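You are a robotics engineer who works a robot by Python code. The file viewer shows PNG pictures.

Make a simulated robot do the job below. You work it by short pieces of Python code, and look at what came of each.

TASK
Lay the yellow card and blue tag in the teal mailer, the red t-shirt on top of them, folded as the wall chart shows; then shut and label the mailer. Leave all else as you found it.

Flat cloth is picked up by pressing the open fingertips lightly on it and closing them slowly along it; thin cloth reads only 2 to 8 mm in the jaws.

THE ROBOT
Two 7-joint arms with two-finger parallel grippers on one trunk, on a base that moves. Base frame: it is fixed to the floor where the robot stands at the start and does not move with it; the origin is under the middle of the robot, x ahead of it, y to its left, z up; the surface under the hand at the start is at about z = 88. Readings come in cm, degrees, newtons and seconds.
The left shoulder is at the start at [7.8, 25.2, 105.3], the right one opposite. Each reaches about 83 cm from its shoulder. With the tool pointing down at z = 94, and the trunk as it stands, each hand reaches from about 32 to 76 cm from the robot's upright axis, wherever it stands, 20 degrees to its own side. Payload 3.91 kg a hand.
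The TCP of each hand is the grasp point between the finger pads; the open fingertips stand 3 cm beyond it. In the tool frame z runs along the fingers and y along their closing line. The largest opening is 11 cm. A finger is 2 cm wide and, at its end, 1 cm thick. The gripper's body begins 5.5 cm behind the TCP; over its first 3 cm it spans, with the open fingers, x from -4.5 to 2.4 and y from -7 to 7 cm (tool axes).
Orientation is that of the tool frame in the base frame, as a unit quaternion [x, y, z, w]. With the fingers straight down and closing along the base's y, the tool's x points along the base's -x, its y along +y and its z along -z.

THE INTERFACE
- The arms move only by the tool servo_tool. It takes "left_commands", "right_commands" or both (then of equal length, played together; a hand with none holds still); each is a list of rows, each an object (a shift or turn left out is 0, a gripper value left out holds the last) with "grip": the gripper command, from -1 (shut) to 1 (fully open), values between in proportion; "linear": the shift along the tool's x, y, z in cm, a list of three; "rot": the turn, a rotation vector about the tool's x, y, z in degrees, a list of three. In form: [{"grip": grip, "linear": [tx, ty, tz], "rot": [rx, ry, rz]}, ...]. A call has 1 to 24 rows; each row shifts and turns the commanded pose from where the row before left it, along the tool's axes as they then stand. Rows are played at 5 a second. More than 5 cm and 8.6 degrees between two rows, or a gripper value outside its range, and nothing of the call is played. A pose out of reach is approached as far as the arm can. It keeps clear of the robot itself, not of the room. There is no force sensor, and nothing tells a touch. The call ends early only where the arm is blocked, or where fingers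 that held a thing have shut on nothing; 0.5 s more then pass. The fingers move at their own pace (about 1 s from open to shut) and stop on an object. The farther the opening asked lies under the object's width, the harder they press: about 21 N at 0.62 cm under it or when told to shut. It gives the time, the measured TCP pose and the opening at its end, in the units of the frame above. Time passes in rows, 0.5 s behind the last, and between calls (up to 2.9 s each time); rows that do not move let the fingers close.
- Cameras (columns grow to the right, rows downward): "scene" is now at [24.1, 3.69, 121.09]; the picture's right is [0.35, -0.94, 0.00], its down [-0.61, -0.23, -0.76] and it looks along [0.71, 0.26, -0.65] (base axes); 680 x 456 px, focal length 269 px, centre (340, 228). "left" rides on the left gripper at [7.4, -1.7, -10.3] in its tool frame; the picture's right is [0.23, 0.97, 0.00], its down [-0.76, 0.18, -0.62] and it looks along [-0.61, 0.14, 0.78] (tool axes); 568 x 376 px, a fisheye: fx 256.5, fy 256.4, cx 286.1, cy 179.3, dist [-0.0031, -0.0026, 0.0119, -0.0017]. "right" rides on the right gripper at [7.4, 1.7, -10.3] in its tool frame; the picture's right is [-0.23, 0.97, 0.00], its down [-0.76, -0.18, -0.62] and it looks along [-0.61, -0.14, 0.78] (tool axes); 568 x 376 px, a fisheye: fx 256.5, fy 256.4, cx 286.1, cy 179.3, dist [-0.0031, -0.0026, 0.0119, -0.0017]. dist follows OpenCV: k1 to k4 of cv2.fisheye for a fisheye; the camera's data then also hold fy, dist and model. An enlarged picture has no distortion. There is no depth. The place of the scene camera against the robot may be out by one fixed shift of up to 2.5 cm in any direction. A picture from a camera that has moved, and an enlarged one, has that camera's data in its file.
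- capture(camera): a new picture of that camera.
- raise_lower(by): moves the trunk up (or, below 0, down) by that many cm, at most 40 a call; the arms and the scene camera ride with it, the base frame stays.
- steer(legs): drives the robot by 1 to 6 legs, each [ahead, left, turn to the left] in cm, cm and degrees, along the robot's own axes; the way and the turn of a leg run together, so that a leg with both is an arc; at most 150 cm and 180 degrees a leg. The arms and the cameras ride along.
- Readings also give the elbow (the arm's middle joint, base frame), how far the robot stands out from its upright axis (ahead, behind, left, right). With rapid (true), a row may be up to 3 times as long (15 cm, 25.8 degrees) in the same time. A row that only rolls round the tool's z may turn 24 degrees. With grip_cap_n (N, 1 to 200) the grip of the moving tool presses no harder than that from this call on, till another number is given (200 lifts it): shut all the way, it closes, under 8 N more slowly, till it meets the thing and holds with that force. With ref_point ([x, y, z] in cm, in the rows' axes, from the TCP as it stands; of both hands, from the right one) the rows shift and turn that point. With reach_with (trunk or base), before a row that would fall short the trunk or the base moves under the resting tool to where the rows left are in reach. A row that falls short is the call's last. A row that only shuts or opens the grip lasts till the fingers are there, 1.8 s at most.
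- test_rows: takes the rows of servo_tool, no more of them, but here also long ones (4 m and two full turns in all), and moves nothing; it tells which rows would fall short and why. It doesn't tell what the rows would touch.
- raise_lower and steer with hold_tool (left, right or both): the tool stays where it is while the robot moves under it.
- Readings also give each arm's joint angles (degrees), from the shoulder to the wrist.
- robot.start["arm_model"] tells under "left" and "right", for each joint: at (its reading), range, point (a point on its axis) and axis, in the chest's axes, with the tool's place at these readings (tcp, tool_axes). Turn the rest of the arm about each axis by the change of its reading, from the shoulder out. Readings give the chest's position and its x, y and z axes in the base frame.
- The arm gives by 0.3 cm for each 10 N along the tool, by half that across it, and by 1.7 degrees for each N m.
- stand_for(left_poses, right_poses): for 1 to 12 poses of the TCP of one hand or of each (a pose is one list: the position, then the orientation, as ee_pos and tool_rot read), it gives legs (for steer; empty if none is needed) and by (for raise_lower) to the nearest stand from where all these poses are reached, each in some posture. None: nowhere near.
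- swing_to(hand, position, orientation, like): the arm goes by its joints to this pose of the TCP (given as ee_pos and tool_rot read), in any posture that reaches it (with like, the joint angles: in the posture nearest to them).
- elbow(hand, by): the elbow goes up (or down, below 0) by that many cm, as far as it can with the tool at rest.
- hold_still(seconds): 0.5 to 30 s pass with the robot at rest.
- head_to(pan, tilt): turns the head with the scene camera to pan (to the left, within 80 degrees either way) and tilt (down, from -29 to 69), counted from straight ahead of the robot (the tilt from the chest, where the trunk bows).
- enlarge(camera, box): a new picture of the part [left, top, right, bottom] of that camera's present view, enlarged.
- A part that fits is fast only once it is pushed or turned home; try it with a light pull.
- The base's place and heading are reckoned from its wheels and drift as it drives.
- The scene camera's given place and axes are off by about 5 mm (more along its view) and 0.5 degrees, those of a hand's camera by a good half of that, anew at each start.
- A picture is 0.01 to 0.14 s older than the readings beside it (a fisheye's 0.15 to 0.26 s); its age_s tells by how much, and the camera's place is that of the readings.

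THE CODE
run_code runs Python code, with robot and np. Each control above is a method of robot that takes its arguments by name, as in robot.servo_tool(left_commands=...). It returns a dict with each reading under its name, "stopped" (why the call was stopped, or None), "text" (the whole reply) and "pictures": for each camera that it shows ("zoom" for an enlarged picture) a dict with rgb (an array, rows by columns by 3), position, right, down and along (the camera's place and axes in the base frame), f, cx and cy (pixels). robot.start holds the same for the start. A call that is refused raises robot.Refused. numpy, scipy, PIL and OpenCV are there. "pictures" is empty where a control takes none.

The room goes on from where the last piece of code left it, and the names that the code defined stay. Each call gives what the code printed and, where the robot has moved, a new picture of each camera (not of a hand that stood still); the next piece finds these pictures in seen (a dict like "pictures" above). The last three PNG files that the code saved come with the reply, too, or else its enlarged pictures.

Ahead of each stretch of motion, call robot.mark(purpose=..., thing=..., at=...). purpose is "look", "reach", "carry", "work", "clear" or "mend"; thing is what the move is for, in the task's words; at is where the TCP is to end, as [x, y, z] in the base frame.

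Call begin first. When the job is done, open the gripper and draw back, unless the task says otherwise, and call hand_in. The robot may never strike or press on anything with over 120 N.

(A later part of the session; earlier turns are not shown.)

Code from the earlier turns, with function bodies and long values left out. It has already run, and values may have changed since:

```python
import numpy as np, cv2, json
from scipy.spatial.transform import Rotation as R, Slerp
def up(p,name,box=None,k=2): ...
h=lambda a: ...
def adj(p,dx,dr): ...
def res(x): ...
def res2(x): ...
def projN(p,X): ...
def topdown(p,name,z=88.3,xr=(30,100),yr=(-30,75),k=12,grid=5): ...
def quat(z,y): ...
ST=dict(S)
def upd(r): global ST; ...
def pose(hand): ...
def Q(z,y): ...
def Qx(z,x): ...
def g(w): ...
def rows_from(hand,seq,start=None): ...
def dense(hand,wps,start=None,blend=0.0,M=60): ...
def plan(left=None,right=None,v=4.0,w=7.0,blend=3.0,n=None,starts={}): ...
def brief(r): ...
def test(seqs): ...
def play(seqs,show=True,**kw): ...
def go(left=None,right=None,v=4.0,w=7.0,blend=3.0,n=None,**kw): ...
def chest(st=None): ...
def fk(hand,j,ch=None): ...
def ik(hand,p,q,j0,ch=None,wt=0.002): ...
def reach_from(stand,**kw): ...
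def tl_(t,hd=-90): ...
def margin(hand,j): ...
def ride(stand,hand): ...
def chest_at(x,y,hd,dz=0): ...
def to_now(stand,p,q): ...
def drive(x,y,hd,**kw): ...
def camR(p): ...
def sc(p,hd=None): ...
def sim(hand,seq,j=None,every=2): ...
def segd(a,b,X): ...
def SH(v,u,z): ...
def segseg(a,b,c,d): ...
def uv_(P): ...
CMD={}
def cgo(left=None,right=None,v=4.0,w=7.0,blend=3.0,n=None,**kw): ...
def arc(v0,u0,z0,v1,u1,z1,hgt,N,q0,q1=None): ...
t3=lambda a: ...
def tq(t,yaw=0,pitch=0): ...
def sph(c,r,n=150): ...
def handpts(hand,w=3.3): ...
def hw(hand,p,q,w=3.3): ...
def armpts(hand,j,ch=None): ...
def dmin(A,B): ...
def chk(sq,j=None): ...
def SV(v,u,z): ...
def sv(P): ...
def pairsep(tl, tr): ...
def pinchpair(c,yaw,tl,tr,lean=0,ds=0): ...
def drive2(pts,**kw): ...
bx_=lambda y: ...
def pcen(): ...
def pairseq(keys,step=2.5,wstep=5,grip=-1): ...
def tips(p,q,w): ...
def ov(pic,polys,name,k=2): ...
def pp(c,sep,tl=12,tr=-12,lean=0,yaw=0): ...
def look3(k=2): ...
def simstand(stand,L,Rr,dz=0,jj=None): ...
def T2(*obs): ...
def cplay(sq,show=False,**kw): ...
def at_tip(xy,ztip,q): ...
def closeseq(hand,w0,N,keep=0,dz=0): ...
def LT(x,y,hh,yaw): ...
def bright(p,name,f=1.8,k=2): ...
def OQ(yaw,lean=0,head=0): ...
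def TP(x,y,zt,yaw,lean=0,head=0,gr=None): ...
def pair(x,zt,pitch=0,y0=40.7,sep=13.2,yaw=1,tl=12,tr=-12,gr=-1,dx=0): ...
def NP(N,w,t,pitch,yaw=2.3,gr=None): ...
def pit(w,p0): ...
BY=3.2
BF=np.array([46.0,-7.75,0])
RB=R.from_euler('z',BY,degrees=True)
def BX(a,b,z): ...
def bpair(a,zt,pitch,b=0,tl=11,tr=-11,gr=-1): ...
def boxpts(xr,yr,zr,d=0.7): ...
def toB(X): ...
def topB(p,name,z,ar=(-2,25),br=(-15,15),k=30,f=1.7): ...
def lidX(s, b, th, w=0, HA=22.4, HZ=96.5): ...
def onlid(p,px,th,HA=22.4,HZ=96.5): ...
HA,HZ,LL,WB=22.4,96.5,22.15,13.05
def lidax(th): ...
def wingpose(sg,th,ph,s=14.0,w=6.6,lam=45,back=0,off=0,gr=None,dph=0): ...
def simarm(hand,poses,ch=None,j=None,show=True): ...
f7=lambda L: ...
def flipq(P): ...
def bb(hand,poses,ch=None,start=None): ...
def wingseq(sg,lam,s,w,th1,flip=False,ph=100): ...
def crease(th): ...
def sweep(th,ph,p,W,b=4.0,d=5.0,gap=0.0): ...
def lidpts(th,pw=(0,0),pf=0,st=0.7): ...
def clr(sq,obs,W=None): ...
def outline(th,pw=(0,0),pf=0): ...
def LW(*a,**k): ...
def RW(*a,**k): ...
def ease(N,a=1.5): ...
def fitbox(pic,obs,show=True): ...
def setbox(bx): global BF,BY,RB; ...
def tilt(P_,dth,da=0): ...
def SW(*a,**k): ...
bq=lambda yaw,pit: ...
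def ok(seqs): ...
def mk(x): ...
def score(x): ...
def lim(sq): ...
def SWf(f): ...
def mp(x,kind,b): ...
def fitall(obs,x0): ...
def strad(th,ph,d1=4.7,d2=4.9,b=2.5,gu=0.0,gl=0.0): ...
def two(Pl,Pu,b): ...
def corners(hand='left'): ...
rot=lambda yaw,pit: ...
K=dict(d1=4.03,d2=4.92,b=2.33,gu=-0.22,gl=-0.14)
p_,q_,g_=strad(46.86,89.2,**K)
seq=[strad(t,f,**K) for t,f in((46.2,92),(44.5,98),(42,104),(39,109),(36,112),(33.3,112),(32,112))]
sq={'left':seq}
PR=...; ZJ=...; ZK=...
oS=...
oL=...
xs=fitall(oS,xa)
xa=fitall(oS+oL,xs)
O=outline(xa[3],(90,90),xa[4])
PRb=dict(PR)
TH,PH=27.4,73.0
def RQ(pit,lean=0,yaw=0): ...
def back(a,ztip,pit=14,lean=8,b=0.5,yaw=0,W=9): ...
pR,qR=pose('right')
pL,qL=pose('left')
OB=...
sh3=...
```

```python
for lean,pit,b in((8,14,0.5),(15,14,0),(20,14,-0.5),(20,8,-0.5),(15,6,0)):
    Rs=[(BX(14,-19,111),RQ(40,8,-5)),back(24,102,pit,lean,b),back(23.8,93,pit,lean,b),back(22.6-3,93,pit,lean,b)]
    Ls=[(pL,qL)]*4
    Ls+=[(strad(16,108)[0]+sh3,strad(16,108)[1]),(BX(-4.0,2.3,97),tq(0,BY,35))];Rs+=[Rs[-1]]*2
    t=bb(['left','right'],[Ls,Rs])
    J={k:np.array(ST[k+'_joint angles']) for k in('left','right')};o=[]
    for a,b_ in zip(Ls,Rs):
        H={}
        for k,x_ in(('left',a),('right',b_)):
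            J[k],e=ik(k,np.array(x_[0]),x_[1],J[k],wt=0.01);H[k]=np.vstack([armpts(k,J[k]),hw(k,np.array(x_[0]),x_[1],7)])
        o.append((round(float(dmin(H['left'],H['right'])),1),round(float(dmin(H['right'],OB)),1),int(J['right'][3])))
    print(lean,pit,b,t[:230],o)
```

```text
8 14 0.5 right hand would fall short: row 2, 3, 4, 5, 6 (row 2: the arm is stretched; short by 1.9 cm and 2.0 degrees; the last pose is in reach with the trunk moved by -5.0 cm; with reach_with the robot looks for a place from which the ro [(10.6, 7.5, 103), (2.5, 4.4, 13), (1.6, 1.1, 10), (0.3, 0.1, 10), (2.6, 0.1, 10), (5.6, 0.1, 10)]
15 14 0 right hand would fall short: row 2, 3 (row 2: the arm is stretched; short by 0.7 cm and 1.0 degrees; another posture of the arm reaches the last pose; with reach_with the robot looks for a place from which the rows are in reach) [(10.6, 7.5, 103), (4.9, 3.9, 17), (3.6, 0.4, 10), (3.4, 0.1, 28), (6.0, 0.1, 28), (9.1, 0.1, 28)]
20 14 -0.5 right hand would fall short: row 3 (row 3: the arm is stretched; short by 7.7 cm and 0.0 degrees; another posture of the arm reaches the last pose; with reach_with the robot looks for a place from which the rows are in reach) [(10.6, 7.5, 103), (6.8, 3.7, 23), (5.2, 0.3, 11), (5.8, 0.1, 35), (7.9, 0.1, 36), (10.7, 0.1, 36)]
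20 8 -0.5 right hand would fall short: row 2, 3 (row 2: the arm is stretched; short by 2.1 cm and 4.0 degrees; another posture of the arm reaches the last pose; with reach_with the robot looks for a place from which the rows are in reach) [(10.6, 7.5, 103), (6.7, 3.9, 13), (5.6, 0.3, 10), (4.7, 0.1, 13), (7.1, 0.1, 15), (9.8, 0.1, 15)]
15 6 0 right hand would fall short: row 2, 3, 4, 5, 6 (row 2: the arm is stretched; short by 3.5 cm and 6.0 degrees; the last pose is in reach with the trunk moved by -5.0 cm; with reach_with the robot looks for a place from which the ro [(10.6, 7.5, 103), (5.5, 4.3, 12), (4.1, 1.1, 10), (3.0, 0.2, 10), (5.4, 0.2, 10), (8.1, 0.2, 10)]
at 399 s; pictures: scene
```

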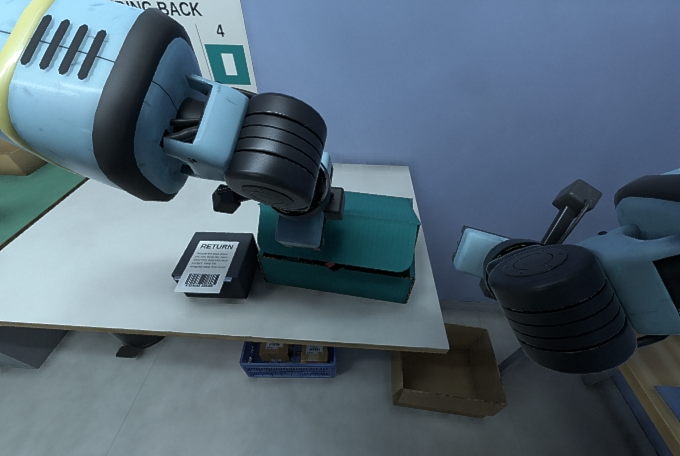

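```python
ch=chest_at(9.6,-12.0,2.3);D=np.array([6.5,-0.5,0])
Rs=[(pR+D,qR),(BX(18,-14,112),RQ(35,8,-5)),back(24,100,10),back(23.8,94,10),back(19.6,94,10)]
Ls=[(pL,qL)]*5+[(strad(16,108)[0]+sh3,strad(16,108)[1]),(BX(-4.0,2.3,97),tq(0,BY,35))];Rs+=[Rs[-1]]*2
t=bb(['left','right'],[Ls,Rs],ch);print(t)
if t=='every row is in reach':
    robot.mark(purpose='mend',thing='teal mailer (steady it from behind)',at=[float(x) for x in back(23.8,94,10)[0]])
    keepL=CMD['left']
    r=drive2([(9.6,-12.0,2.3)],hold_tool='left');print(keepL[0])
    ZJ=sc(robot.enlarge(camera='scene',box=[205,180,485,368])['pictures']['zoom']);bright(ZJ,'zj.png',1.7)
    ZK=robot.enlarge(camera='left',box=[140,0,420,230])['pictures']['zoom'];bright(ZK,'zk.png',2.0)
```

```text
every row is in reach
t 401.0 stopped None
  left [51.24, -3.51, 107.3] [0.696, 0.663, 0.189, 0.201] w 4.93 elb [40.78, 26.11, 133.79] j [138.5, 25.8, -110.3, 130.5, 72.3, -73.1, 13.6]
  right [56.4, -29.4, 106.99] [0.867, -0.118, 0.481, 0.049] w 2.4 elb [41.81, -51.21, 134.28] j [142.7, 30.6, -129.8, 138.8, -137.2, 88.1, 132.3]
  base [9.81, -11.78, 2.2] chest [12.39, -12.06, 120.44]
[ 51.28  -3.53 107.25]
at 401 s; pictures: scene, right, zj.png, zk.png
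```

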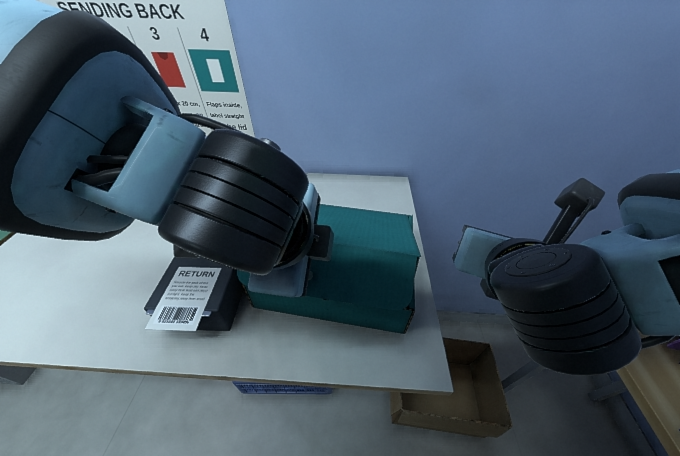

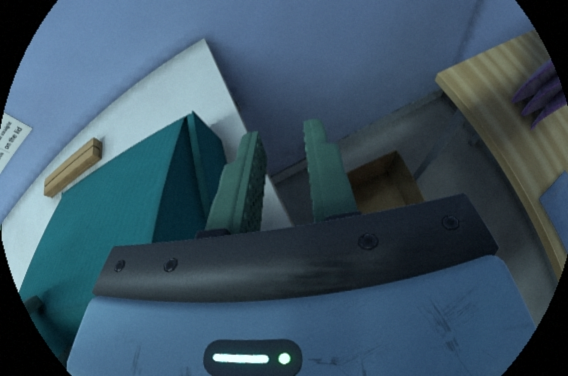

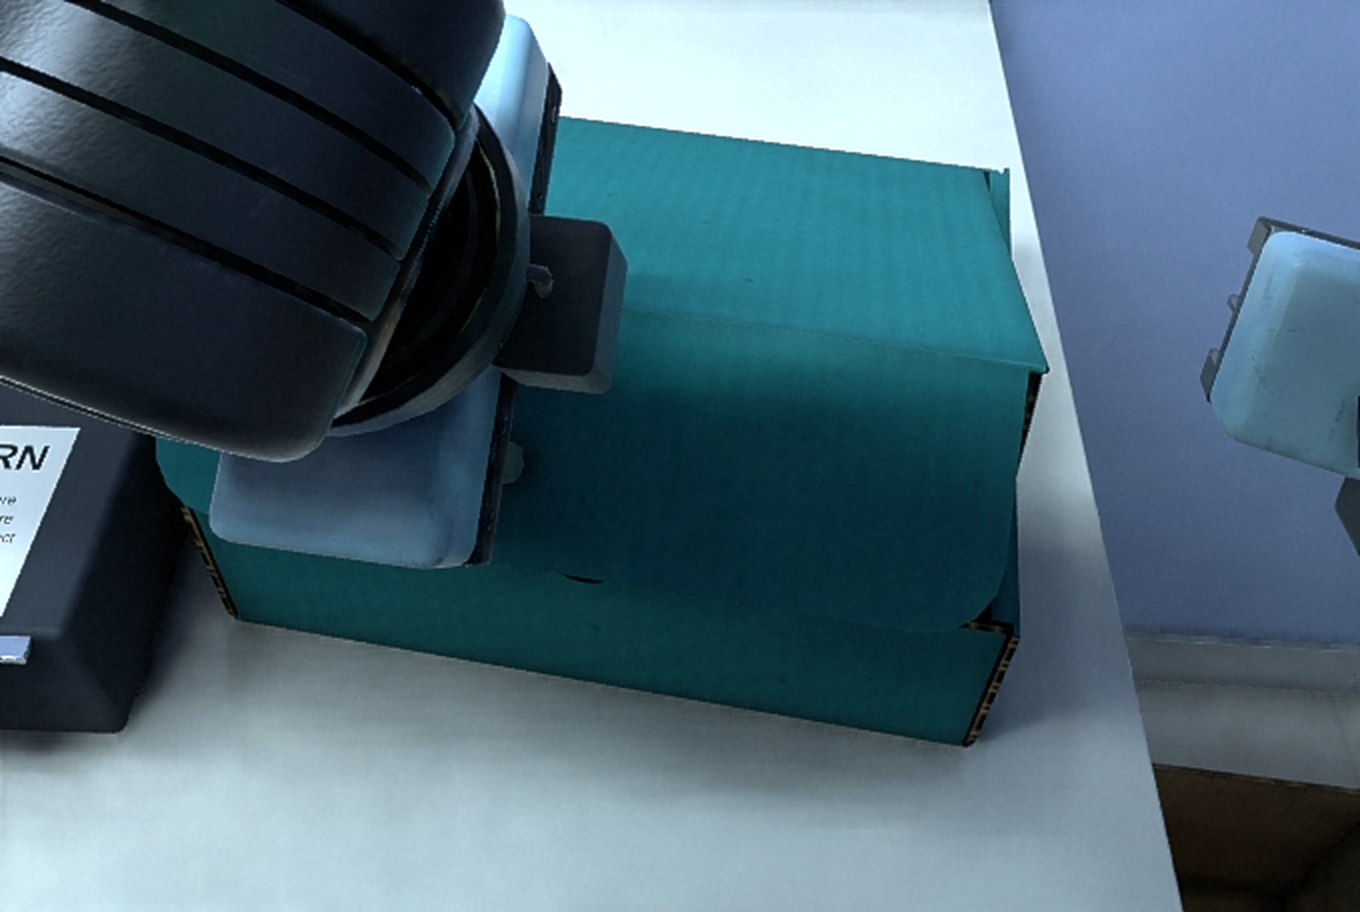

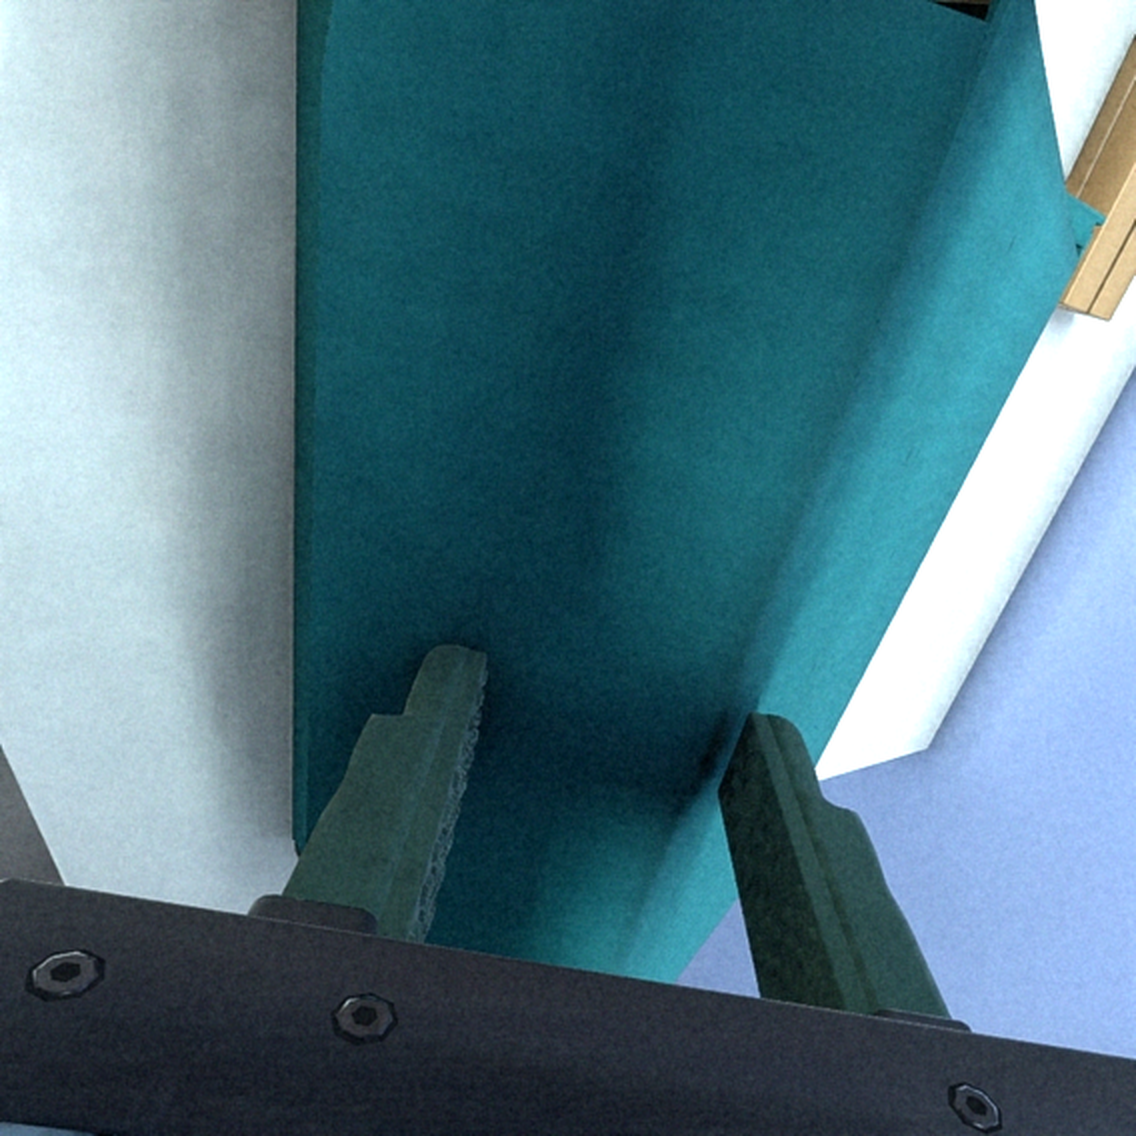

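```python
oS=[(ZJ,(234,618),'bot',14.28),(ZJ,(1006,629),'top',-13.85),(ZJ,(967,745),'bot',-14.1),(ZJ,(1049,370),'cr',-13.15),(ZJ,(660,316),'cr',None),(ZJ,(920,632),'edge',None),(ZJ,(585,577),'edge',None),(ZJ,(1007,170),'rear',-14.2),(ZJ,(570,118),'rear',None)]
oL=[(ZK,(322,100),'edge',None),(ZK,(311,690),'edge',None),(ZK,(1105,221),'rear',14.2),(ZK,(860,694),'rear',None),(ZK,(297,100),'bot',None),(ZK,(294,800),'bot',None),(ZK,(988,40),'cr',None)]
xs=fitall(oS,xa);xa=fitall(oS+oL,xs);setbox(xa[:3]);print(corners(),crease(xa[3]))
TH,PH=xa[3],xa[4]
def walls(): return RB.apply(np.array([[a,b,z] for a in np.linspace(0,22.6,24) for b in(-14.3,-13.3,13.3,14.3) for z in(96.5,94,91)]+[[a,b,z] for b in np.linspace(-14.3,14.3,30) for a in(0,22.6) for z in(96.5,94,91)]))+BF
OB=np.vstack(list(lidpts(TH,(89,89),PH).values())+[walls()])
pR,qR=pose('right')
Rp=[(BX(15,-17,110),RQ(35,8,-3),g(6)),back(24,101.5,10,8,-1),back(24.2,99,10)]
sq=plan(right=Rp,v=4,w=7.5,blend=3);clr(sq,OB);chk(sq);lim(sq);print(ok(sq))
```

```text
fit [51.36 -5.74 -3.44 26.29 65.64] res [0.04 0.01 0.02 0.03 0.   0.   0.   0.02 0.07]
fit [51.47 -5.68 -3.89 26.33 67.01] res [0.19 0.06 0.04 0.02 0.09 0.07 0.13 0.1  0.18 0.07 0.02 0.28 0.1  0.11
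 0.02 0.21]
[array([ -0.88,   2.13, 103.45]), array([  3.3 ,   2.22, 106.06])] [  2.55 106.32]
right [1.9, 2.8, 5.2, 6.3, 6.4, 5.4, 4.8, 4.4, 3.3, 2.1] [ 115.  -10. -106.   30.  -74.   73.   44.]
clear [11.7, 10.8, 9.9, 8.9, 7.7, 7.7, 9.8, 10.0, 7.8, 6.4]
{'left': array([ 138.,   26., -110.,  130.,   72.,  -73.,   14.]), 'right': array([ 115.,  -10., -106.,   30.,  -74.,   73.,   44.])}
True
at 401 s; pictures: scene
```

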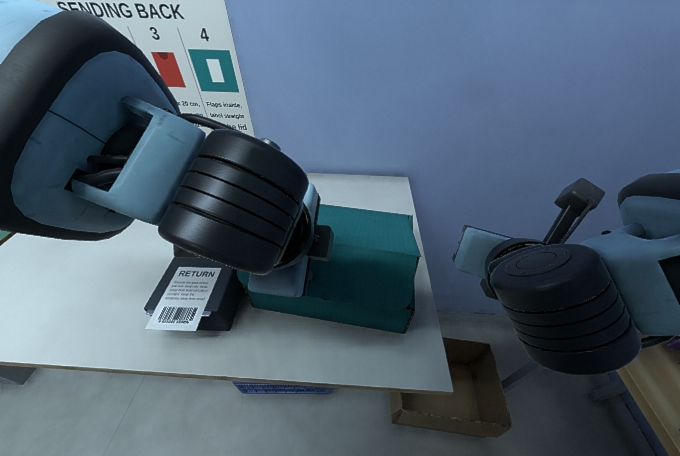

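```python
Rp=[(BX(15,-17,110),RQ(35,8,-3),g(6)),back(23.8,101,11,8,0),back(23.6,94,10)]
sq=plan(right=Rp,v=3.6,w=7.2,blend=3);clr(sq,OB);chk(sq);lim(sq)
if ok(sq):
    r=cplay(sq,show=True)
    ZJ=sc(robot.enlarge(camera='scene',box=[205,180,485,368])['pictures']['zoom']);bright(ZJ,'zj.png',1.7)
    ZK=robot.enlarge(camera='left',box=[140,0,420,230])['pictures']['zoom'];bright(ZK,'zk.png',2.0)
    PR=robot.capture(camera='right')['pictures']['right'];ov(PR,outline(TH,(90,90),PH),'r.png')
```

```text
right [1.9, 2.5, 4.5, 6.0, 6.5, 6.1, 5.1, 4.6, 4.1, 3.4, 1.6, 1.0, 0.9] [ 110.  -12. -107.   25.  -75.   70.   42.]
clear [11.7, 10.9, 10.1, 9.3, 8.3, 7.2, 7.5, 9.2, 9.8, 8.1, 6.7, 5.6, 4.8]
{'left': array([ 138.,   26., -110.,  130.,   72.,  -73.,   14.]), 'right': array([ 110.,  -12., -107.,   25.,  -75.,   70.,   42.])}
 right at [75.93 -7.28 96.91] err [-0.05 -0.01 -0.02] 0.2 w 9.1 |
t 404.2 stopped None
  left [51.19, -3.5, 107.34] [0.696, 0.663, 0.189, 0.201] w 4.95 elb [40.81, 26.1, 133.69] j [138.8, 25.9, -110.1, 130.6, 72.6, -73.2, 13.5]
  right [75.93, -7.28, 96.91] [0.993, -0.026, 0.09, -0.066] w 9.1 elb [46.79, -26.62, 118.58] j [109.8, -11.6, -106.7, 26.1, -76.0, 69.8, 42.0]
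  base [9.8, -11.78, 2.2] chest [12.41, -12.04, 120.33]
at 404 s; pictures: scene, right, zj.png, zk.png, r.png
```

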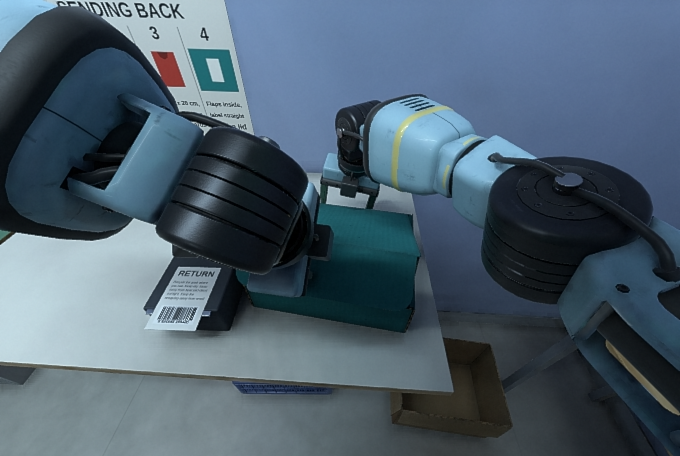

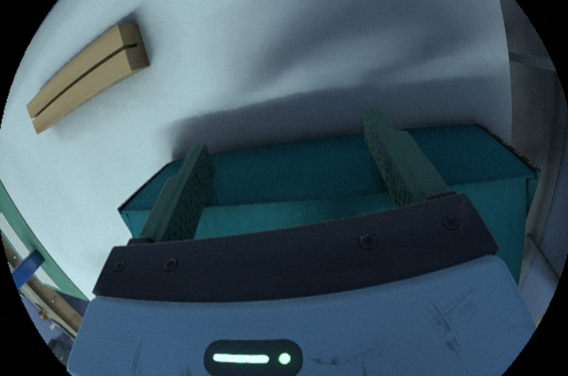

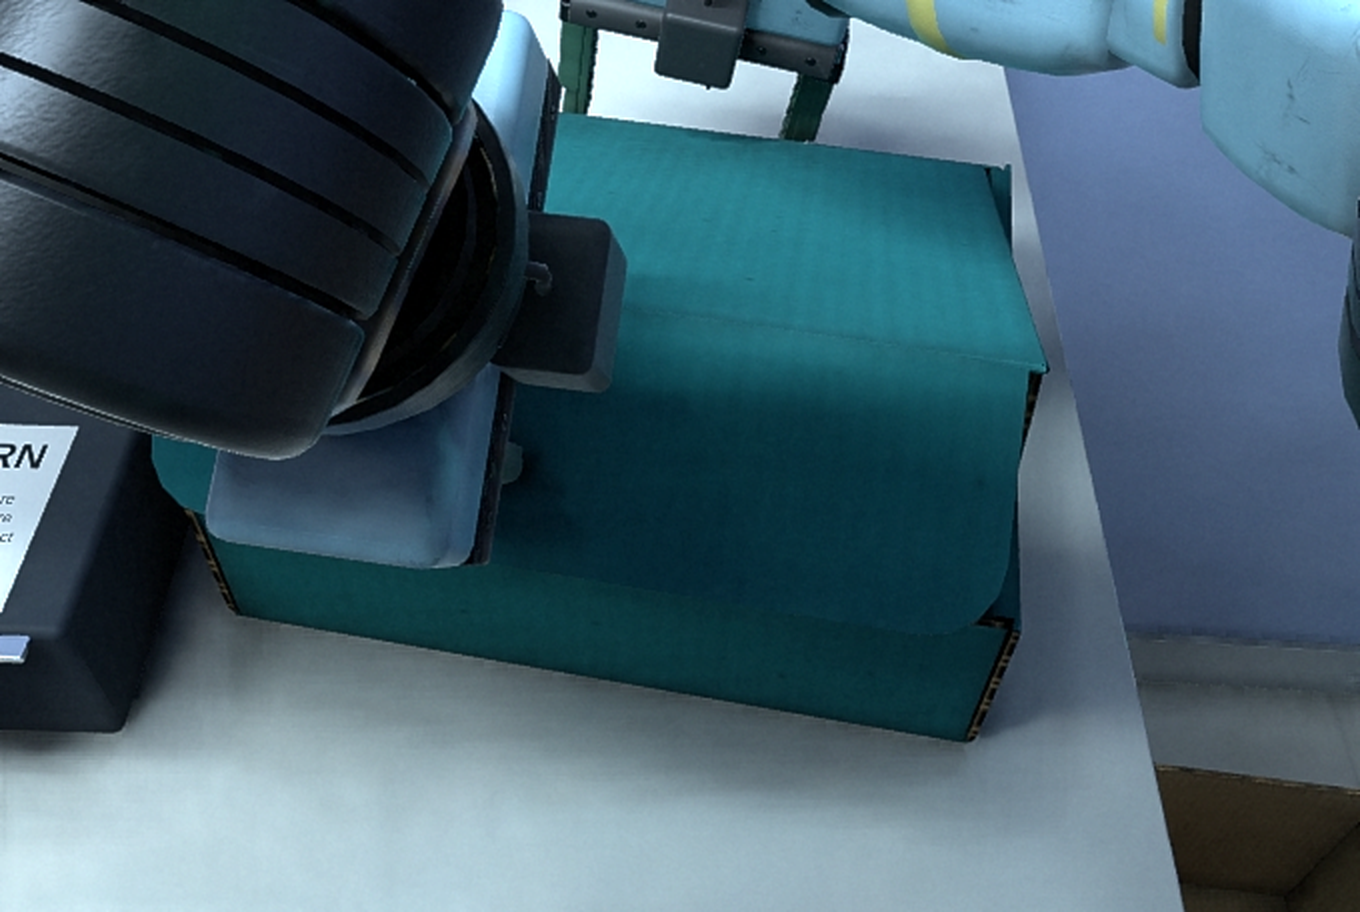

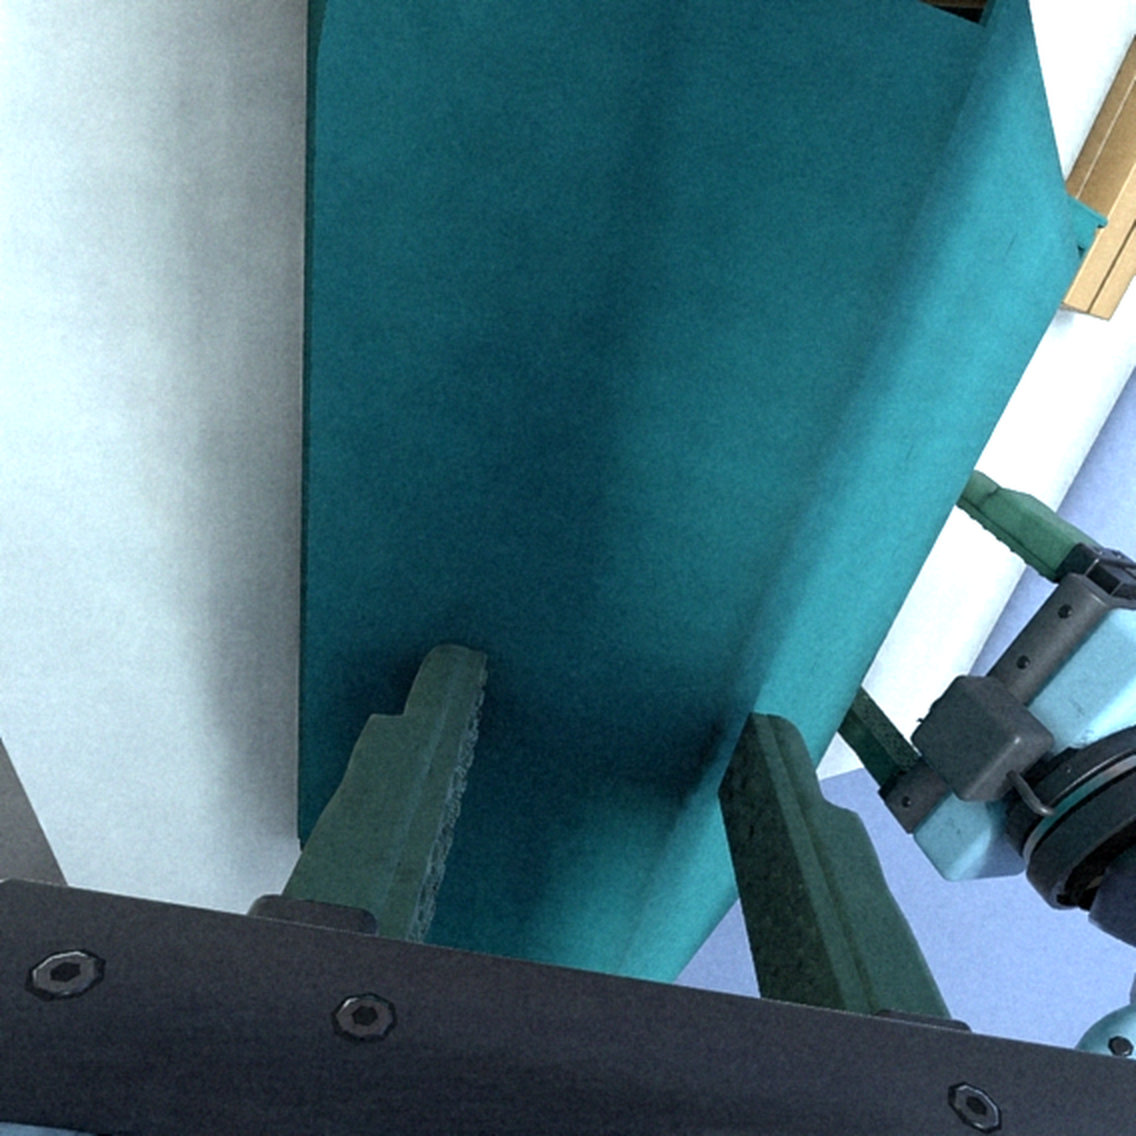

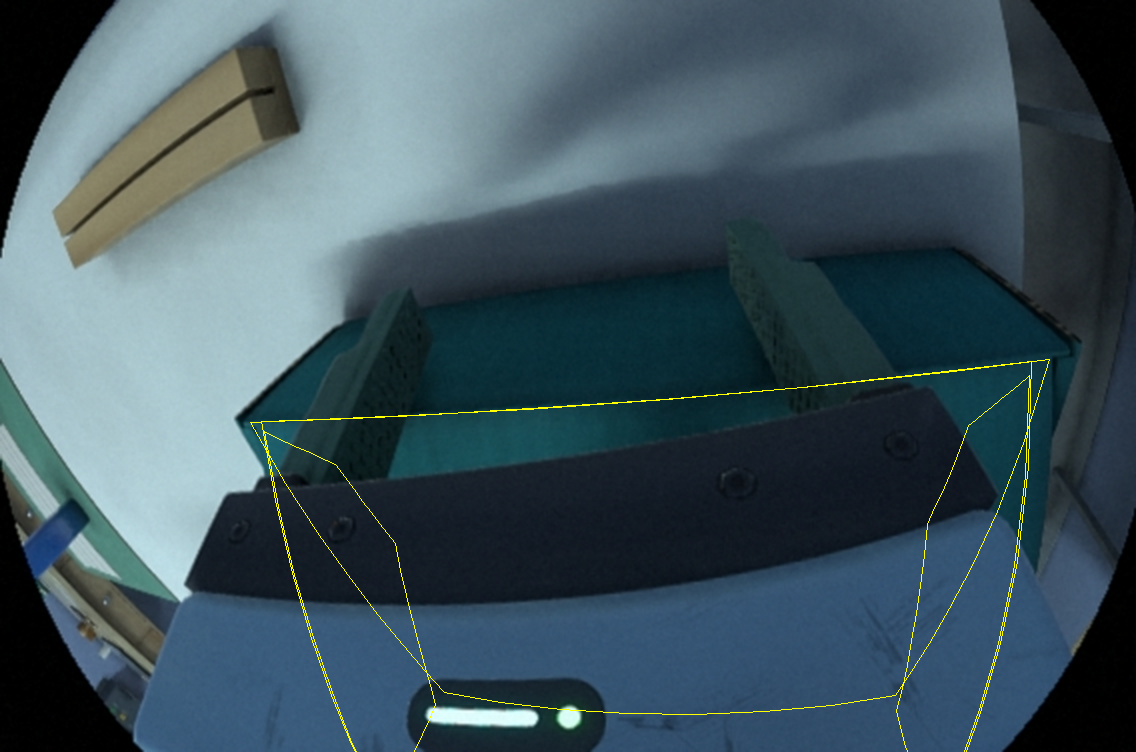

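```python
sq=plan(right=[back(22.75-3.5,94,10)],v=0.8,starts=dict(CMD));chk(sq);lim(sq)
robot.mark(purpose='work',thing='teal mailer, front flap',at=[float(x) for x in sq['right'][-1][0]])
if ok(sq):
    r=cplay(sq,show=True)
    ZJ=sc(robot.enlarge(camera='scene',box=[205,190,485,378])['pictures']['zoom']);bright(ZJ,'zj.png',1.7)
    ZK=robot.enlarge(camera='left',box=[140,0,420,230])['pictures']['zoom'];bright(ZK,'zk.png',2.0)
```

```text
clear [5.1, 5.3, 5.2, 5.1, 5.0, 4.9, 4.8]
{'left': array([ 139.,   26., -110.,  131.,   73.,  -73.,   14.]), 'right': array([ 115.,   -2., -109.,   53.,  -79.,   66.,   59.])}
 right at [71.9  -7.08 96.99] err [ 0.26 -0.11  0.06] 0.4 w 9.1 |
t 405.9 stopped None
  left [51.01, -3.54, 107.31] [0.698, 0.662, 0.186, 0.199] w 5.03 elb [40.79, 26.19, 133.71] j [138.8, 25.9, -109.9, 130.7, 73.1, -73.1, 13.2]
  right [71.9, -7.08, 96.99] [0.993, -0.029, 0.092, -0.066] w 9.1 elb [48.22, -32.11, 121.2] j [114.5, -1.9, -109.0, 52.1, -79.3, 65.7, 58.4]
  base [9.8, -11.78, 2.2] chest [12.42, -12.05, 120.34]
at 406 s; pictures: scene, right, zj.png, zk.png
```

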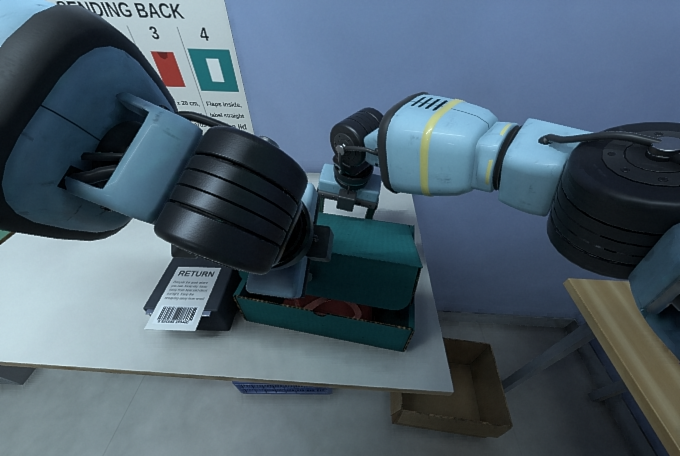

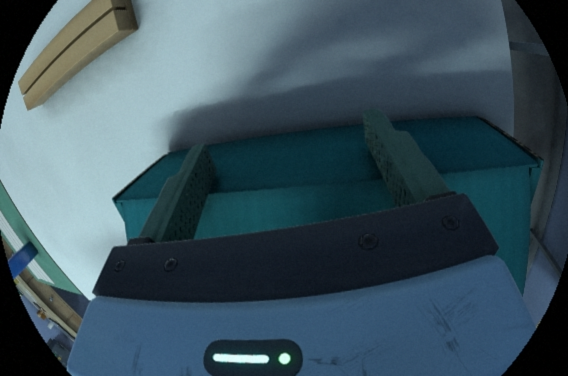

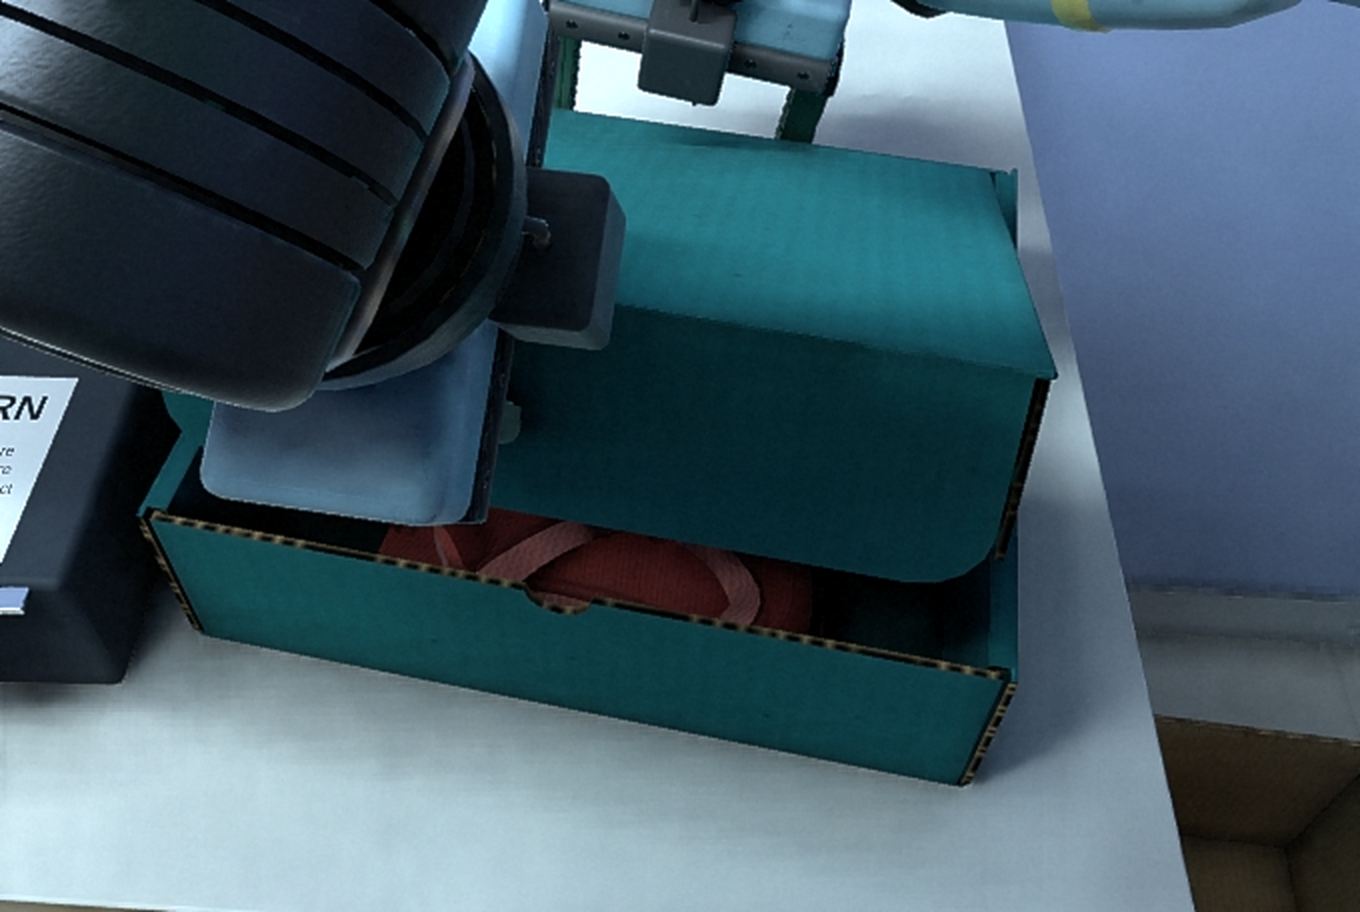

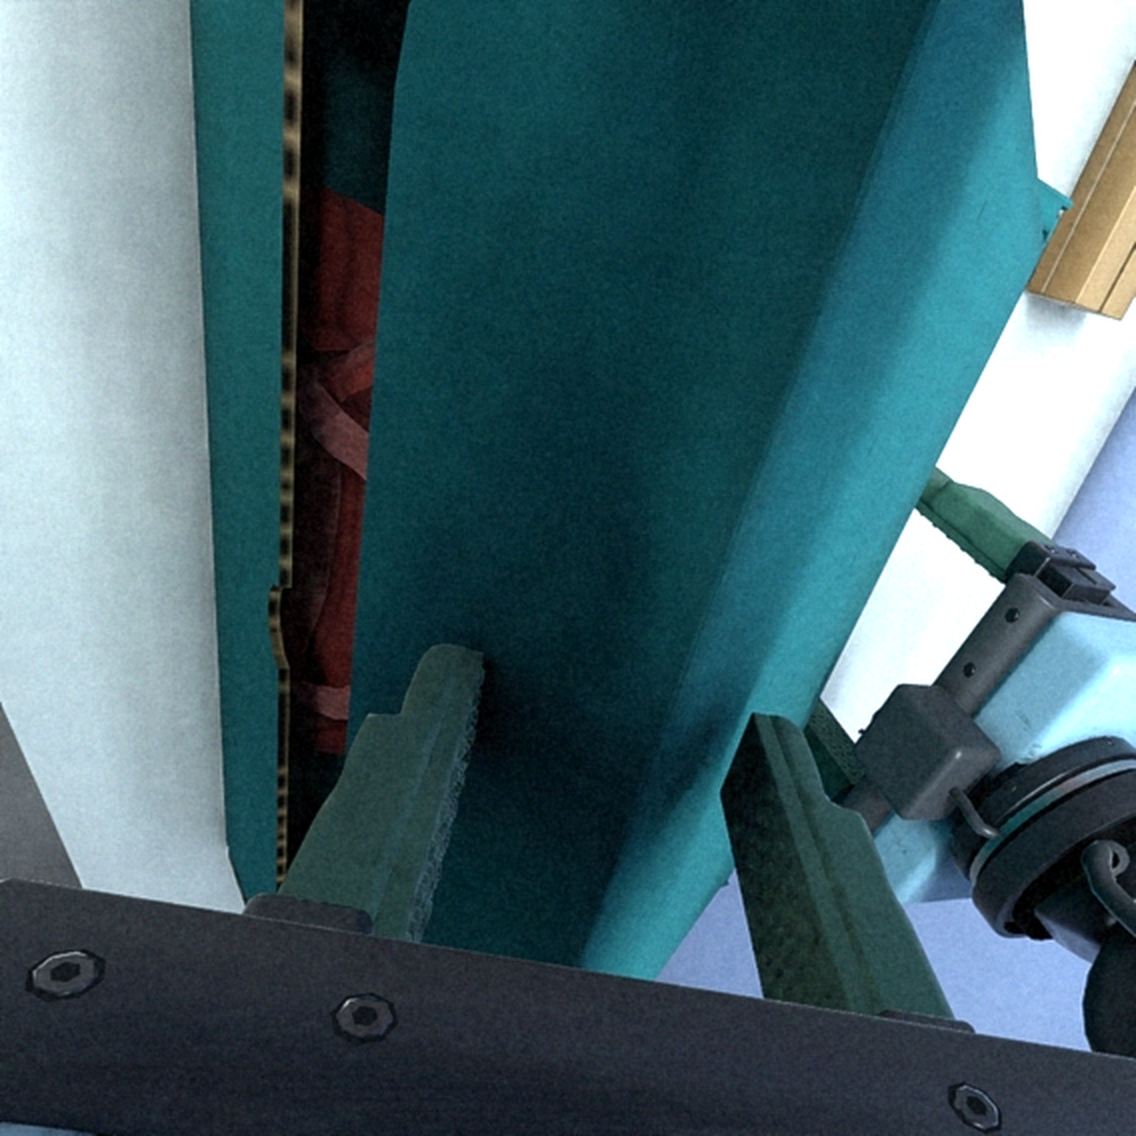

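```python
oS=[(ZJ,(151,513),'top',13.92),(ZJ,(199,633),'bot',14.28),(ZJ,(1003,676),'top',-13.85),(ZJ,(962,785),'bot',-14.1),(ZJ,(1058,376),'cr',-13.15),(ZJ,(630,307),'cr',None),(ZJ,(890,579),'edge',None),(ZJ,(495,510),'edge',None),(ZJ,(1016,170),'rear',-14.2),(ZJ,(560,109),'rear',None)]
oL=[(ZK,(392,130),'edge',None),(ZK,(349,690),'edge',None),(ZK,(1073,203),'rear',14.2),(ZK,(850,632),'rear',None),(ZK,(194,100),'bot',None),(ZK,(225,800),'bot',None),(ZK,(293,20),'topc',None),(ZK,(283,800),'topc',None),(ZK,(915,40),'cr',None),(ZK,(590,940),'cr',None)]
xs=fitall(oS,xa);xl=fitall(oL,xs);xa=fitall(oS+oL,xs);setbox(xa[:3]);TH,PH=xa[3],xa[4];cl,cu=corners();print(cl,cu,crease(TH))
C=crease(TH);dv=cl[[0,2]]-C;print('d2',np.linalg.norm(dv),'phi',TH+np.degrees(np.arctan2(-dv[1],-dv[0])))
dv=cu[[0,2]]-C;t=np.radians(TH);print('d1',dv@[np.cos(t),-np.sin(t)],'off',dv@[np.sin(t),np.cos(t)])
print('tip radius',np.sqrt(LL**2+7.7**2+2*LL*7.7*np.cos(np.radians(PH))))
```

```text
fit [48.44 -5.38 -4.57 29.03 99.65] res [0.05 0.02 0.02 0.03 0.02 0.01 0.04 0.04 0.07 0.08]
fit [ 48.58  -4.98  -5.48  29.31 100.21] res [0.01 0.01 0.22 0.17 0.02 0.1  0.1  0.05 0.01 0.01]
fit [ 48.51  -5.33  -4.91  29.2  100.2 ] res [0.09 0.16 0.06 0.05 0.06 0.09 0.05 0.2  0.07 0.14 0.16 0.05 0.33 0.15
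 0.15 0.03 0.04 0.06 0.14 0.07]
[  1.77   1.97 103.44] [  6.05   2.11 106.07] [  3.07 107.31]
d2 4.077842963134623 phi 100.68399643038383
d1 3.2088950005898536 off 0.3767511132299205
tip radius 22.12529908058524
at 406 s; pictures: none, as the robot has not moved
```

```python
st=[(29.2,100.3,3.25,0.25),(28.6,103.5,3.3,0.15),(27,107.5,3.5,0.0),(24.5,110,3.75,-0.1),(21.5,110,4.0,-0.15),(18.5,110,4.2,-0.15),(16.3,109,4.3,-0.15),(15.3,108,4.3,-0.15)]
seq=[strad(t,f,d1=d1,d2=4.08,b=2.04,gu=gu,gl=-0.15) for t,f,d1,gu in st]
pL,qL=pose('left');print(toB(pL),ST['left_grip_width'],np.degrees((qL.inv()*seq[0][1]).as_rotvec()).round(1))
for s_ in seq:print(toB(s_[0]),round((s_[2]+1)*5.5,2),round(np.degrees(np.arccos(-s_[1].apply([0,0,1])[2])),1))
sq={'left':seq[1:]};lim(sq);chk(sq)
robot.mark(purpose='work',thing='front flap of the teal mailer',at=[float(x) for x in seq[-1][0]])
if ok(sq):
    r=cplay(sq,show=True)
    ZJ=sc(robot.enlarge(camera='scene',box=[205,190,485,378])['pictures']['zoom']);bright(ZJ,'zj.png',1.7)
    ZK=robot.enlarge(camera='left',box=[140,0,420,230])['pictures']['zoom'];bright(ZK,'zk.png',2.0)
```

```text
[  2.34   2.   107.31] 5.03 [ 0.5 -0.8  1.7]
[  2.37   2.04 107.31] 5.04 31.2
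[  2.33   2.04 106.98] 4.82 32.7
[  2.26   2.04 106.3 ] 4.59 33.7
[  2.12   2.04 105.36] 4.49 34.3
[  1.92   2.04 104.31] 4.59 34.3
[  1.72   2.04 103.26] 4.7 35.3
[  1.54   2.04 102.49] 4.82 36.1
[  1.43   2.04 102.13] 4.88 36.6
clear [5.2, 5.3, 5.7, 6.2, 6.9, 7.5, 7.7]
{'left': array([ 133.,   24., -116.,  135.,   56.,  -75.,   23.]), 'right': array([ 114.,   -2., -109.,   52.,  -79.,   66.,   58.])}
 left at [ 50.14  -3.4  102.11] err [ 0.04  0.02 -0.02] 0.5 w 5.0 |
t 408.0 stopped None
  left [50.14, -3.4, 102.11] [0.698, 0.642, 0.213, 0.235] w 5.0 elb [42.6, 25.2, 130.6] j [132.5, 23.9, -116.3, 135.5, 55.4, -74.5, 23.2]
  right [71.79, -7.07, 97.03] [0.993, -0.029, 0.09, -0.065] w 9.1 elb [48.11, -31.99, 121.29] j [114.2, -2.0, -109.0, 52.0, -79.2, 65.8, 58.4]
  base [9.8, -11.78, 2.2] chest [12.35, -12.07, 120.42]
at 408 s; pictures: scene, left, zj.png, zk.png
```

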